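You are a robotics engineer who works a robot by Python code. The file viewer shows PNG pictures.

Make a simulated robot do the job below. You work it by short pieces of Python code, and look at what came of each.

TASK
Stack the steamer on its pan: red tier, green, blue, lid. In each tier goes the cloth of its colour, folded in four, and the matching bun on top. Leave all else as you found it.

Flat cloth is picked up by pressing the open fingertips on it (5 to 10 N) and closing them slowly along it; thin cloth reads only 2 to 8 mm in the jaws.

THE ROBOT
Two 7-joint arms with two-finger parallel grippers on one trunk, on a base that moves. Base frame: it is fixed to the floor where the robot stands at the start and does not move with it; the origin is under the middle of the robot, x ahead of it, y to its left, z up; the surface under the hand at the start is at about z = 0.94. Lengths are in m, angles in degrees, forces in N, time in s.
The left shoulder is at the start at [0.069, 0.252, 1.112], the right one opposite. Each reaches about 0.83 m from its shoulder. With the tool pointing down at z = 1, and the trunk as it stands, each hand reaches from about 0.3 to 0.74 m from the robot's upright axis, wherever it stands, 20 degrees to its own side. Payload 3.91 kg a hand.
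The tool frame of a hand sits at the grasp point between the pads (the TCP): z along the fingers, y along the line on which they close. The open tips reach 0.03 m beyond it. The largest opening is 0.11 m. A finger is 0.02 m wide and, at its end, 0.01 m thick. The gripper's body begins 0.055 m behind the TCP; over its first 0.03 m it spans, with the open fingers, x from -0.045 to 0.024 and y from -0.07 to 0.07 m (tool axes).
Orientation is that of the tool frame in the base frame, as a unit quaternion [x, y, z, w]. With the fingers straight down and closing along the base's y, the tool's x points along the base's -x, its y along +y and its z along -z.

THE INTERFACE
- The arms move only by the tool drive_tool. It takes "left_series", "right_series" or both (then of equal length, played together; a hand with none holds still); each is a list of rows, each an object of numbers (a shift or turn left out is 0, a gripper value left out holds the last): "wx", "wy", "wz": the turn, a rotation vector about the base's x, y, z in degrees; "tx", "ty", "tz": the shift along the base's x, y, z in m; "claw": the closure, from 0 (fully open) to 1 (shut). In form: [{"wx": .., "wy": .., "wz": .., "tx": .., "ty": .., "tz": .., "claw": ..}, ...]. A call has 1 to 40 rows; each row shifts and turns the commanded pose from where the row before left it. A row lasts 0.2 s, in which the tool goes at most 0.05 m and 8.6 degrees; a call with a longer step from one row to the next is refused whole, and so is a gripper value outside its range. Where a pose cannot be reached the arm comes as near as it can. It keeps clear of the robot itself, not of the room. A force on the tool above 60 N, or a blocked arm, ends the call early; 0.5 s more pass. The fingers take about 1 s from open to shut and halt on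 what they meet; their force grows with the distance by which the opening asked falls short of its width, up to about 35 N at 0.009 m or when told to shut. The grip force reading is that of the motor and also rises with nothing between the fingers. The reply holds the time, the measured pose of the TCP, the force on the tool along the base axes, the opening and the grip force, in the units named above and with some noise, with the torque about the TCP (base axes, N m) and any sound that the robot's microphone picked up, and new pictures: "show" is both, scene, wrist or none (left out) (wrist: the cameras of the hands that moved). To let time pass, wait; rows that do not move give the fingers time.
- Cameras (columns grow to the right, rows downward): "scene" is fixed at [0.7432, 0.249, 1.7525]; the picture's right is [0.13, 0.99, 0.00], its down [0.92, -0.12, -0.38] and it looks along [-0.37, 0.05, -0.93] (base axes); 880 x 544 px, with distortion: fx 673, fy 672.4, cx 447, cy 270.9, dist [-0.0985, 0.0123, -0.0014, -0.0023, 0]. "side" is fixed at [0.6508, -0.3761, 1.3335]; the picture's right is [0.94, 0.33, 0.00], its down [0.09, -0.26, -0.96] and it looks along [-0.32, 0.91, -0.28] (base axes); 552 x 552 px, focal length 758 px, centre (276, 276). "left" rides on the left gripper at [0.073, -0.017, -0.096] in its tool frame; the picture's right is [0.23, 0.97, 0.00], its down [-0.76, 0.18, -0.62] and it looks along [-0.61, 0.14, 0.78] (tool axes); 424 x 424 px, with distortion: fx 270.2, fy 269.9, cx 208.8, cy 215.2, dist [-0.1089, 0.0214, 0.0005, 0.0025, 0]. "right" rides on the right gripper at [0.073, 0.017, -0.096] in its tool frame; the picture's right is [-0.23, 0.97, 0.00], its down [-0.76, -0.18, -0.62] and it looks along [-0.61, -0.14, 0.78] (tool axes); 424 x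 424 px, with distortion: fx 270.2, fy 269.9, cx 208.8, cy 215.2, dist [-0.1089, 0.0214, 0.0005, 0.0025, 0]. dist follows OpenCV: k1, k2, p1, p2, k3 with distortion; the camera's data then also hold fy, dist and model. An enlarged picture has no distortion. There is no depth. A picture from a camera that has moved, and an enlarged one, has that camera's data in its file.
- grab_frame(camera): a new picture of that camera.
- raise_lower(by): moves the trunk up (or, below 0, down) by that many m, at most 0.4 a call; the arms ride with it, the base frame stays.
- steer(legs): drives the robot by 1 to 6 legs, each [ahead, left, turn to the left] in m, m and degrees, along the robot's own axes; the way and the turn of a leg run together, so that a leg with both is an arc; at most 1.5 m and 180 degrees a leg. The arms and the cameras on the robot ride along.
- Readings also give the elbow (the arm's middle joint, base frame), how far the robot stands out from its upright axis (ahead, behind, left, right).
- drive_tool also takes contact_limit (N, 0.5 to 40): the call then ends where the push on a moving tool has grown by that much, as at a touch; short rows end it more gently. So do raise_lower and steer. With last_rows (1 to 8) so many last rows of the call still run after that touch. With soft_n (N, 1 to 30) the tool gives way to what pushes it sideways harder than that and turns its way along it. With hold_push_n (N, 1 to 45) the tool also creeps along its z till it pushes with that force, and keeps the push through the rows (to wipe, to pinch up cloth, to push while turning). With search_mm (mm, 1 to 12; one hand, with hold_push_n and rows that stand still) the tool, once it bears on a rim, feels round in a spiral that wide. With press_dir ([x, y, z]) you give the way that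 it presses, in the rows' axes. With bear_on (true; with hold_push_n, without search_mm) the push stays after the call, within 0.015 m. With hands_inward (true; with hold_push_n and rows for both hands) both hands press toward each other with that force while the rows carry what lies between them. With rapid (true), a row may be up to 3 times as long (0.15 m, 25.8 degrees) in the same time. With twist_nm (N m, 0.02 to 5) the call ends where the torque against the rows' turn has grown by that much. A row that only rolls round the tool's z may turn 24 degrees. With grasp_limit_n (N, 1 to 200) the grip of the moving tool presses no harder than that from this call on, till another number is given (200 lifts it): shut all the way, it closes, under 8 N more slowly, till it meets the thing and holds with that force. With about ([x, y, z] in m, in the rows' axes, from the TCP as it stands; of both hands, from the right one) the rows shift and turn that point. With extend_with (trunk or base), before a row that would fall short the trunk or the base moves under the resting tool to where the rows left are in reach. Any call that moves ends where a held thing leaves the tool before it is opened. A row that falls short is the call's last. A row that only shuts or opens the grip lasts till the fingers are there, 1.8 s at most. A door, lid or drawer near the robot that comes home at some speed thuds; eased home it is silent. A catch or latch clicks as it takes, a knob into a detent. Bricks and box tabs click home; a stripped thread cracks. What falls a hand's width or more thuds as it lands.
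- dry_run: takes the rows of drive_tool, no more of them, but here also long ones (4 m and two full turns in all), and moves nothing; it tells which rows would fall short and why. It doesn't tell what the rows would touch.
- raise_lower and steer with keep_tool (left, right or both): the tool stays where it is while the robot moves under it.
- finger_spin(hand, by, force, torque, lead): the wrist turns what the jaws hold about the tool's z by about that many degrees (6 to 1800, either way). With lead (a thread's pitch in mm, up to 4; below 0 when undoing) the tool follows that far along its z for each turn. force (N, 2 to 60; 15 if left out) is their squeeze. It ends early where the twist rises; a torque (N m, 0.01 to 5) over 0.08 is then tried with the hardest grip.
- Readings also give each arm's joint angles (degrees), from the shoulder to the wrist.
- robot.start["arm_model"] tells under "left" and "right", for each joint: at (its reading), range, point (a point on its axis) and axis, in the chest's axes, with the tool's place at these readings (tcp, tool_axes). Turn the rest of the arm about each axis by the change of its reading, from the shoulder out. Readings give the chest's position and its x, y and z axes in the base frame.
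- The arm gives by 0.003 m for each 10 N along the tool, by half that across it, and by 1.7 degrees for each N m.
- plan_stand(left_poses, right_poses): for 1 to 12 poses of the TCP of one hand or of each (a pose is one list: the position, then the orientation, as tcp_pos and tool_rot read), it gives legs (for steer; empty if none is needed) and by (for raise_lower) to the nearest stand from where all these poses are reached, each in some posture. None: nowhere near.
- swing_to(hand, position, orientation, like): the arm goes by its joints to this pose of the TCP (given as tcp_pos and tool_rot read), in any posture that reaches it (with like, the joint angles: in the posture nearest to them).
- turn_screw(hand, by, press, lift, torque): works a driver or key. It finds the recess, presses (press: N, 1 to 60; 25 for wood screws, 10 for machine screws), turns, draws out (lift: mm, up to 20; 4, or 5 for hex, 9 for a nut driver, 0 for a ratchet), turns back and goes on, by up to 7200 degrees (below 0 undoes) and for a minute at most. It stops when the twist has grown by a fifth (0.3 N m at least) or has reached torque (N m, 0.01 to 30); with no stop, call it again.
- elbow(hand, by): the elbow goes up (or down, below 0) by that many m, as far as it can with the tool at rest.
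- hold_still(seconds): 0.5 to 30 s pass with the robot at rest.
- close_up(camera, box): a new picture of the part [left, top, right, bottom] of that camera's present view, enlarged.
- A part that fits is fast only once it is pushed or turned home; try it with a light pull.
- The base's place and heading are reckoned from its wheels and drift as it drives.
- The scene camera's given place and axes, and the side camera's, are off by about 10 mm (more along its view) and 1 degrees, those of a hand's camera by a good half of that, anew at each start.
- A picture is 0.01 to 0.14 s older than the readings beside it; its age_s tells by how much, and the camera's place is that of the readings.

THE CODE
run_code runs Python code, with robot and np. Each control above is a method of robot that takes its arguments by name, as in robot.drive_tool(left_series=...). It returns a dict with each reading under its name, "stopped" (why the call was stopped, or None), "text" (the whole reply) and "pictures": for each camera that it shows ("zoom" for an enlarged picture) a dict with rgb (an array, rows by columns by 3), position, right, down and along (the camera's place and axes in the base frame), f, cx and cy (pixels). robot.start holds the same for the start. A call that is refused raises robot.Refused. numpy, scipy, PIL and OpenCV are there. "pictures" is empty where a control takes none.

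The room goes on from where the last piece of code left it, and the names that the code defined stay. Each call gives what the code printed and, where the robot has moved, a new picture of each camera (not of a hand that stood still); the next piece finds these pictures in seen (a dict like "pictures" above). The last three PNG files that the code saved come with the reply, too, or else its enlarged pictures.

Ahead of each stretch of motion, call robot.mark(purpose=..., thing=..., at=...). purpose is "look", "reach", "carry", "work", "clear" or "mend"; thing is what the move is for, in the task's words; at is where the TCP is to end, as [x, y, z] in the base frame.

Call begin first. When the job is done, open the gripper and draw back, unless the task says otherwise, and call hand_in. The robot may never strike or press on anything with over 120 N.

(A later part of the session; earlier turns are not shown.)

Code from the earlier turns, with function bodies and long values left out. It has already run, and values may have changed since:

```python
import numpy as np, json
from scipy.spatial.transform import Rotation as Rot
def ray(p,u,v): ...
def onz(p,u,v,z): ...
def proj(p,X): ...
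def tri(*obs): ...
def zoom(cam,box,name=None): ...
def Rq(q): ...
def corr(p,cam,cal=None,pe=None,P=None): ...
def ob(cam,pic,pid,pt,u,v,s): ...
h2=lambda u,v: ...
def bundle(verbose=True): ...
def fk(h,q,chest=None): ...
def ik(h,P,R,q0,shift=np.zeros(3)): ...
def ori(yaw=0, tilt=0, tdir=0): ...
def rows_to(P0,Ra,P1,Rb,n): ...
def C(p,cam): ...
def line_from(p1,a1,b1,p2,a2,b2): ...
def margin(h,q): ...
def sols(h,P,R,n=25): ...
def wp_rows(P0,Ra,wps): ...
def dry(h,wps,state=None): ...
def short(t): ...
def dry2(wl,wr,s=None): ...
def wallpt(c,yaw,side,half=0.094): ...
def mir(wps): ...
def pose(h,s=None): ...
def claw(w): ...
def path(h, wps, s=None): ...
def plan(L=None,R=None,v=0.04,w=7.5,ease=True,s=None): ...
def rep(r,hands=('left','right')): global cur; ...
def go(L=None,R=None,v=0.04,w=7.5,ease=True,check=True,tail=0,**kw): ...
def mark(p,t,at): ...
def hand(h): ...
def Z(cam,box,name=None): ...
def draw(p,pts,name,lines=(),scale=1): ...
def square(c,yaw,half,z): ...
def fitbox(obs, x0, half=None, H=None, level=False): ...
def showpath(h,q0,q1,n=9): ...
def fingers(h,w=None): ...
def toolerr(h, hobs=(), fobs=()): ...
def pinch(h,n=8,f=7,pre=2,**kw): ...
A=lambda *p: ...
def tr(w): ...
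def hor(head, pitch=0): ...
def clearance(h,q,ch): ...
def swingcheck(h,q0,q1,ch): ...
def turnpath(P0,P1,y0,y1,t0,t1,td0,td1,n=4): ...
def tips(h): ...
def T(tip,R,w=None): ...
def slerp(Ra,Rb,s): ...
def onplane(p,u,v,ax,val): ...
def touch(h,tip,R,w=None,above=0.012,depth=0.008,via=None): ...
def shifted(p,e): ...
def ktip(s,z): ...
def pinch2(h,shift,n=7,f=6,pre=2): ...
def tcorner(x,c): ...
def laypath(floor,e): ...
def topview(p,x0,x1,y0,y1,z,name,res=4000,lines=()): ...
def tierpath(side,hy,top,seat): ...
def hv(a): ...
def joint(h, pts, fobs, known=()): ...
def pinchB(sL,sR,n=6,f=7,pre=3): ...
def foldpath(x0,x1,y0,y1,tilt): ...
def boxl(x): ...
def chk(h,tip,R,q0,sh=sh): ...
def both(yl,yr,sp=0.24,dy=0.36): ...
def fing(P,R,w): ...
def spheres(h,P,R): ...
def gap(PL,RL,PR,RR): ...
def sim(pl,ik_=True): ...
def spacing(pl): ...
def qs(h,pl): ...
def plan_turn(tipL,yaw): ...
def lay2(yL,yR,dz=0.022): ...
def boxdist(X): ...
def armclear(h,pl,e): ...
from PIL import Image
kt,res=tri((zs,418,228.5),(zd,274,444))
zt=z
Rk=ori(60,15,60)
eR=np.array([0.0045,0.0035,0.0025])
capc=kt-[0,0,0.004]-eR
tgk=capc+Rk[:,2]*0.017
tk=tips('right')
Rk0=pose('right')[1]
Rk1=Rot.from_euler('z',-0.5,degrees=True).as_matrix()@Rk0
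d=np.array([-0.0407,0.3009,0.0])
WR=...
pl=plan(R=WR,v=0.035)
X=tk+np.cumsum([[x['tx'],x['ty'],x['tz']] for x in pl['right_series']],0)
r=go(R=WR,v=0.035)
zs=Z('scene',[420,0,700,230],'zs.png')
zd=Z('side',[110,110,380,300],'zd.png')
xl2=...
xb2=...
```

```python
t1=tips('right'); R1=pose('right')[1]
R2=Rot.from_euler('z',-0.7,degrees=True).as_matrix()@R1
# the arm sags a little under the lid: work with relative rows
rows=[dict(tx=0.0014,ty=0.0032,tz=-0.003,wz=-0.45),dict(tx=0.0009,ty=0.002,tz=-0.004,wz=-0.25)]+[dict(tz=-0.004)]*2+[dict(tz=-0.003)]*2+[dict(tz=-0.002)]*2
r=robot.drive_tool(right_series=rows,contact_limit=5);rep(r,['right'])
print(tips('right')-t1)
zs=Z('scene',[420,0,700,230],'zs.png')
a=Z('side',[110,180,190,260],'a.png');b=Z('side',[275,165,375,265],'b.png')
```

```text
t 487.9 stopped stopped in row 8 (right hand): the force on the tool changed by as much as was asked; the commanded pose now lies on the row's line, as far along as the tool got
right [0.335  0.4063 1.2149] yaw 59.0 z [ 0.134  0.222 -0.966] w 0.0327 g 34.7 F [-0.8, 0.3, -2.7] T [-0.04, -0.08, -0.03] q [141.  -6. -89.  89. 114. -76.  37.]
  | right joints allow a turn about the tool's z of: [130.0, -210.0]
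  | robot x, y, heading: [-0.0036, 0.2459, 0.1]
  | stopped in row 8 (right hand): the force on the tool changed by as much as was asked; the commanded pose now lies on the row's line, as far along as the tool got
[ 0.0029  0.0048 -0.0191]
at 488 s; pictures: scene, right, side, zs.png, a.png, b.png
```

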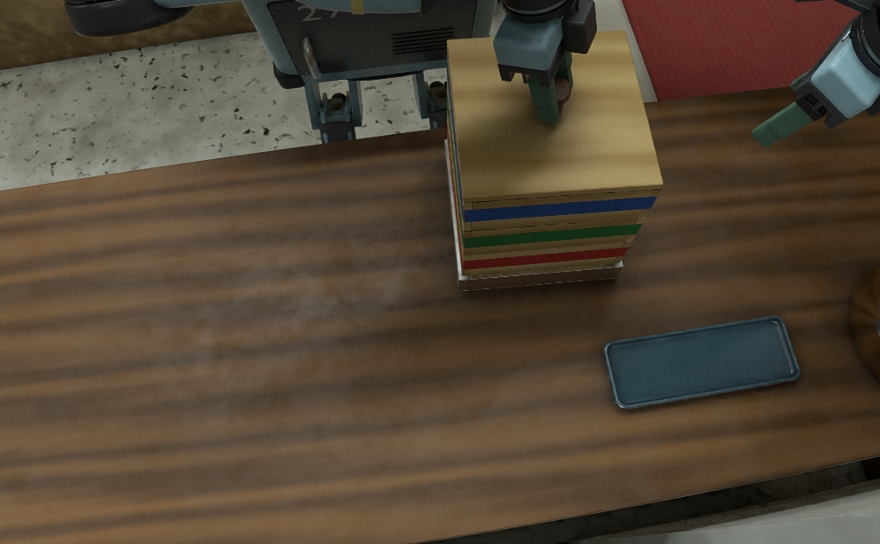

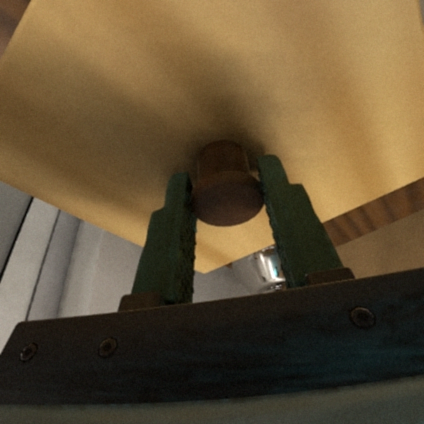

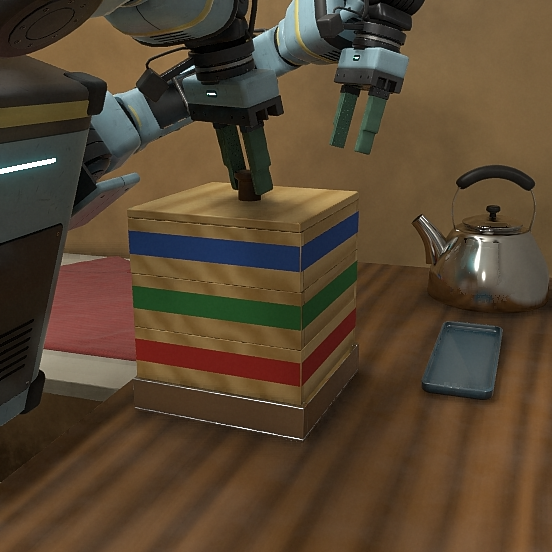

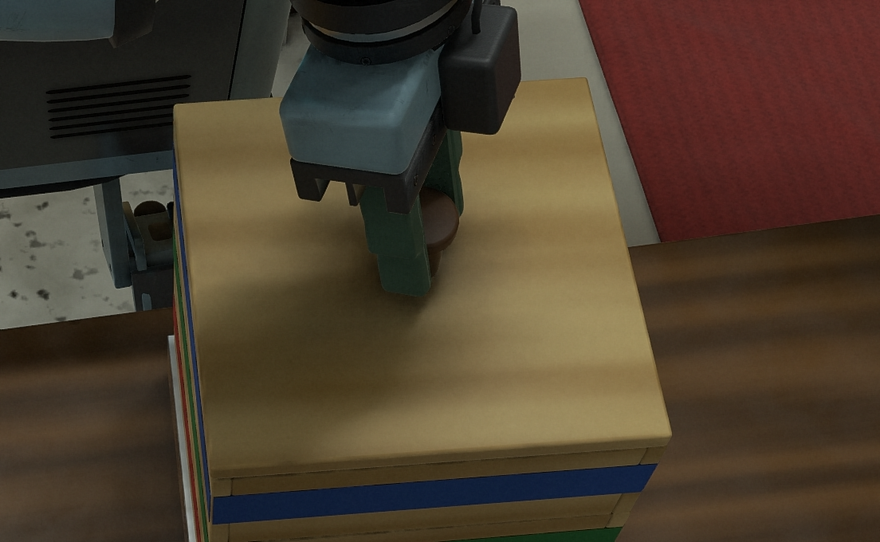

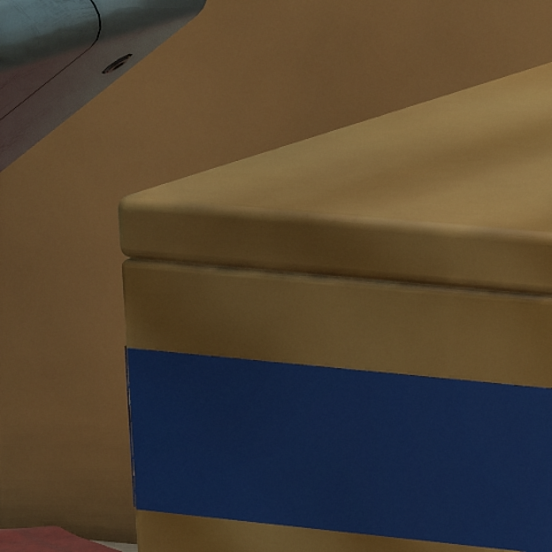

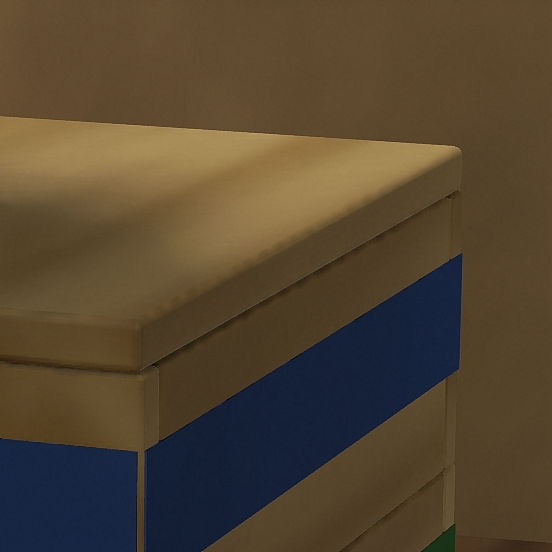

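```python
r=robot.drive_tool(right_series=[dict(tz=-0.002),dict(tz=0.0)]);rep(r,['right'])
t2=tips('right'); R2=pose('right')[1]
end=np.array([0.36,0.17,1.24])
WR=[T(t2-R2[:,2]*0.05,R2),T([0.335,0.33,1.255],R2),T(end,R2)]
pl=plan(R=WR,v=0.045)
t=robot.dry_run(**pl)['text'];print(t[:200])
if 'every row' in t and r['right_ft_force'][2]>-2:
    pl['right_series']=[{'claw':claw(0.06)},{'tz':0.0}]+pl['right_series']
    mark('clear','lid',end-0.03*R2[:,2])
    r=robot.drive_tool(**pl);rep(r,['right'])
zs=Z('scene',[420,0,700,310],'zs.png')
zd=Z('side',[100,150,400,450],'zd.png')
```

```text
t 488.4 stopped None
right [0.335  0.4064 1.2149] yaw 59.0 z [ 0.134  0.222 -0.966] w 0.0327 g 35.0 F [1.0, 0.5, 2.6] T [-0.06, -0.07, 0.02] q [141.  -6. -89.  89. 114. -76.  37.]
  | right joints allow a turn about the tool's z of: [130.0, -210.0]
  | robot x, y, heading: [-0.0036, 0.2459, 0.1]
every row is in reach
t 491.7 stopped None
right [0.3558 0.1635 1.2666] yaw 59.0 z [ 0.133  0.221 -0.966] w 0.0597 g 0.0 F [-0.3, 0.3, 0.1] T [-0.02, -0.03, -0.02] q [135.  34. -77. 113. 116. -92.  27.]
  | right joints allow a turn about the tool's z of: [160.0, -200.0]
  | robot x, y, heading: [-0.0036, 0.246, 0.1]
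at 492 s; pictures: scene, right, side, zs.png, zd.png
```

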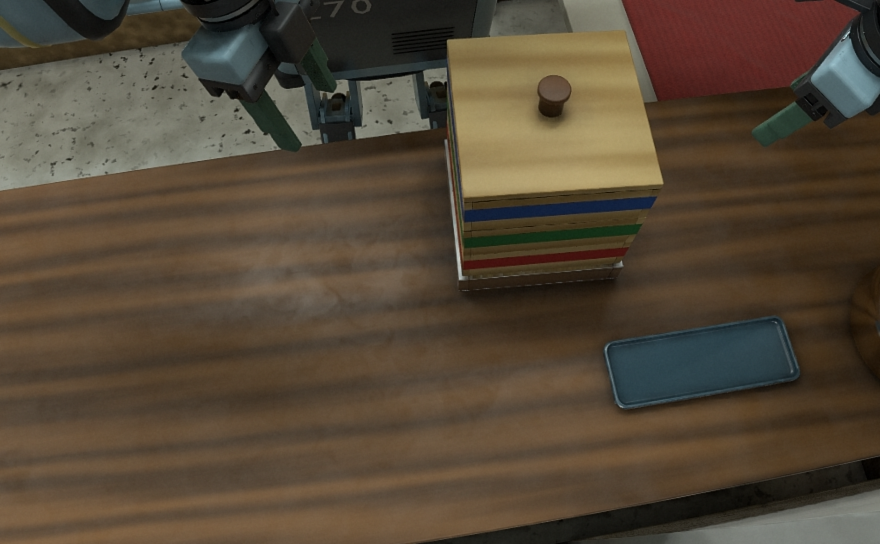

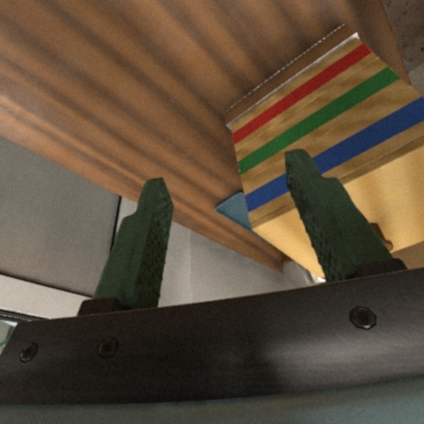

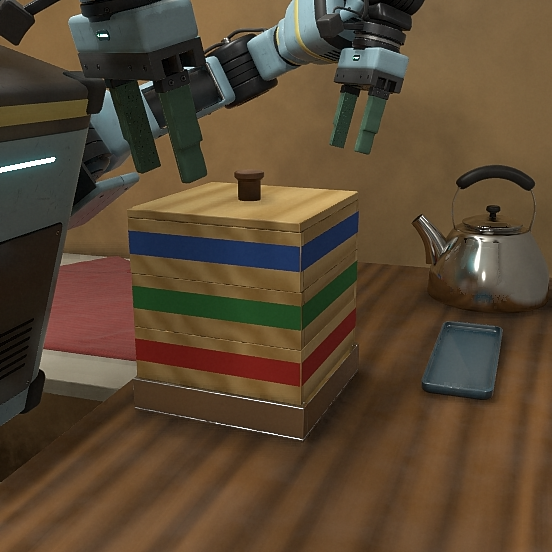

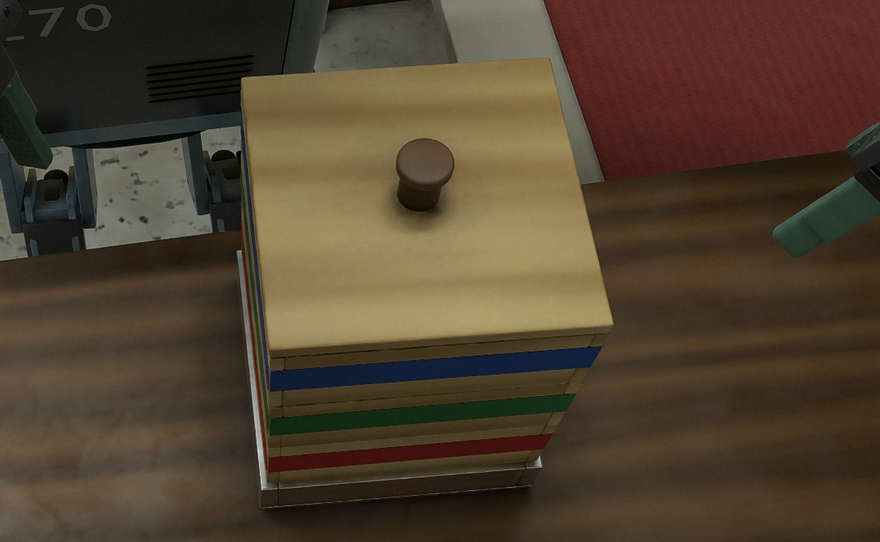

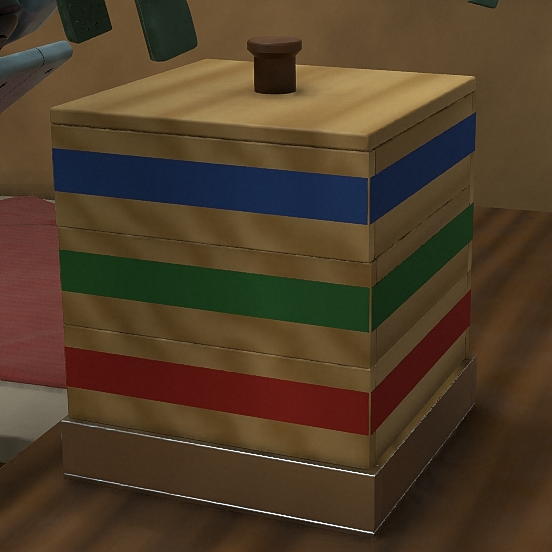

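```python
s0=robot.start['pictures']
n1=robot.grab_frame(camera='scene')['pictures']['scene']['rgb']; n2=robot.grab_frame(camera='side')['pictures']['side']['rgb']
Image.fromarray(np.vstack([s0['scene']['rgb'],n1])).save('c1.png')
if 'side' in s0: Image.fromarray(np.hstack([s0['side']['rgb'],n2])).save('c2.png')
```

```text
at 492 s; pictures: c1.png, c2.png
```

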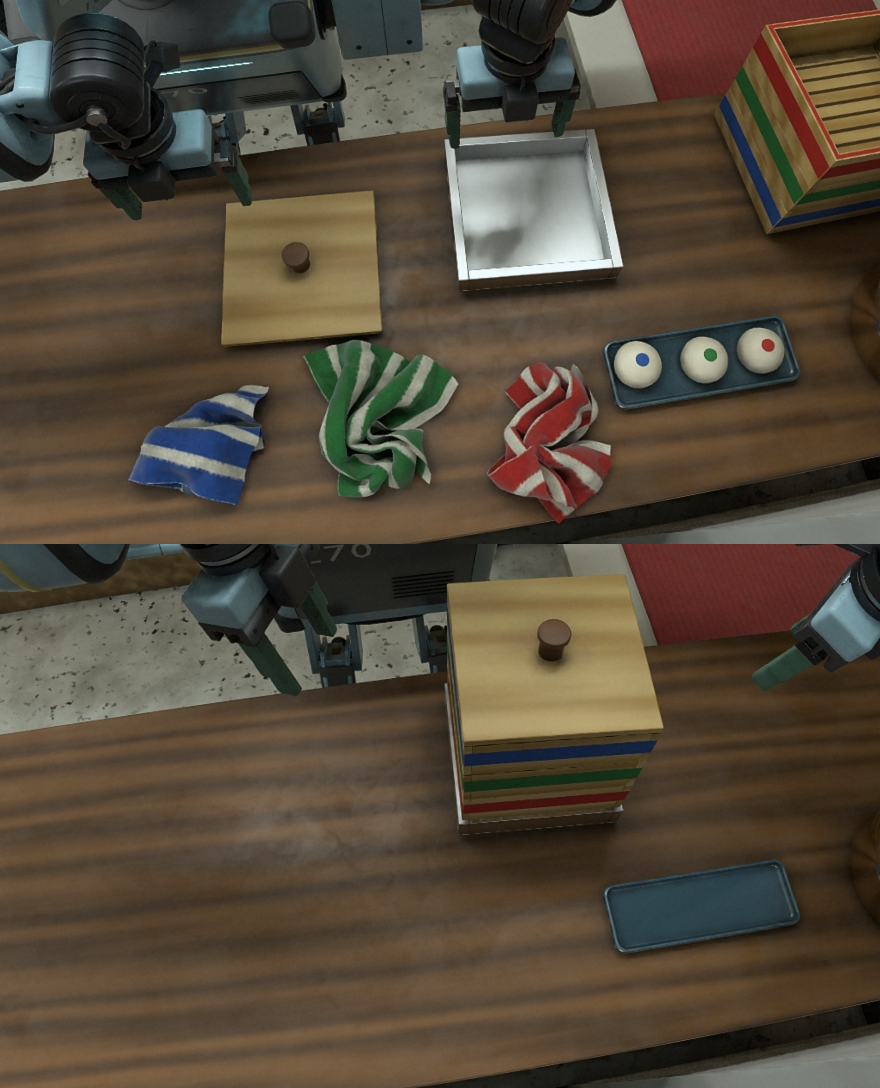

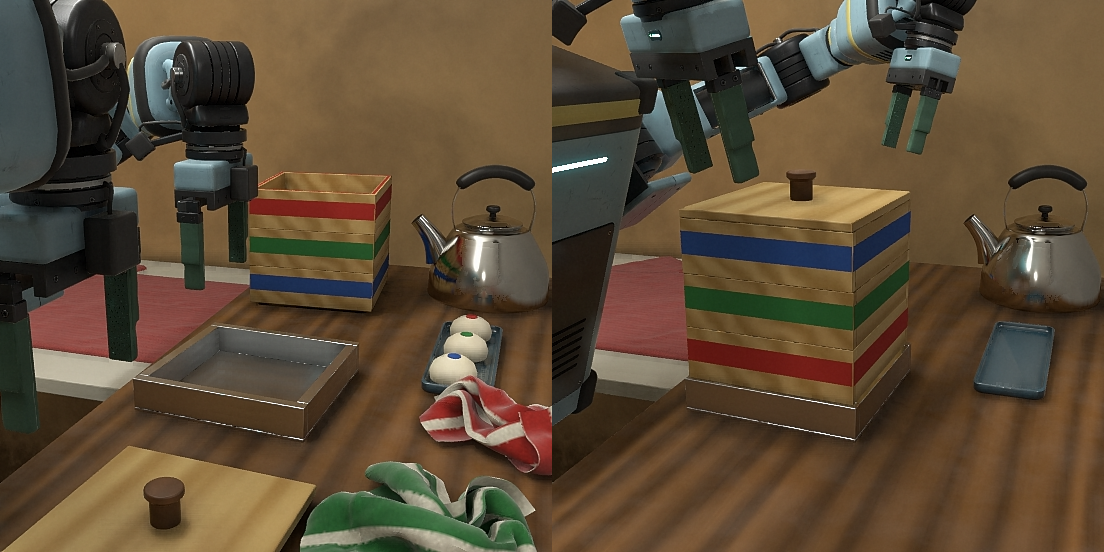

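Request:
hand_in()

```text
Handed in.
```

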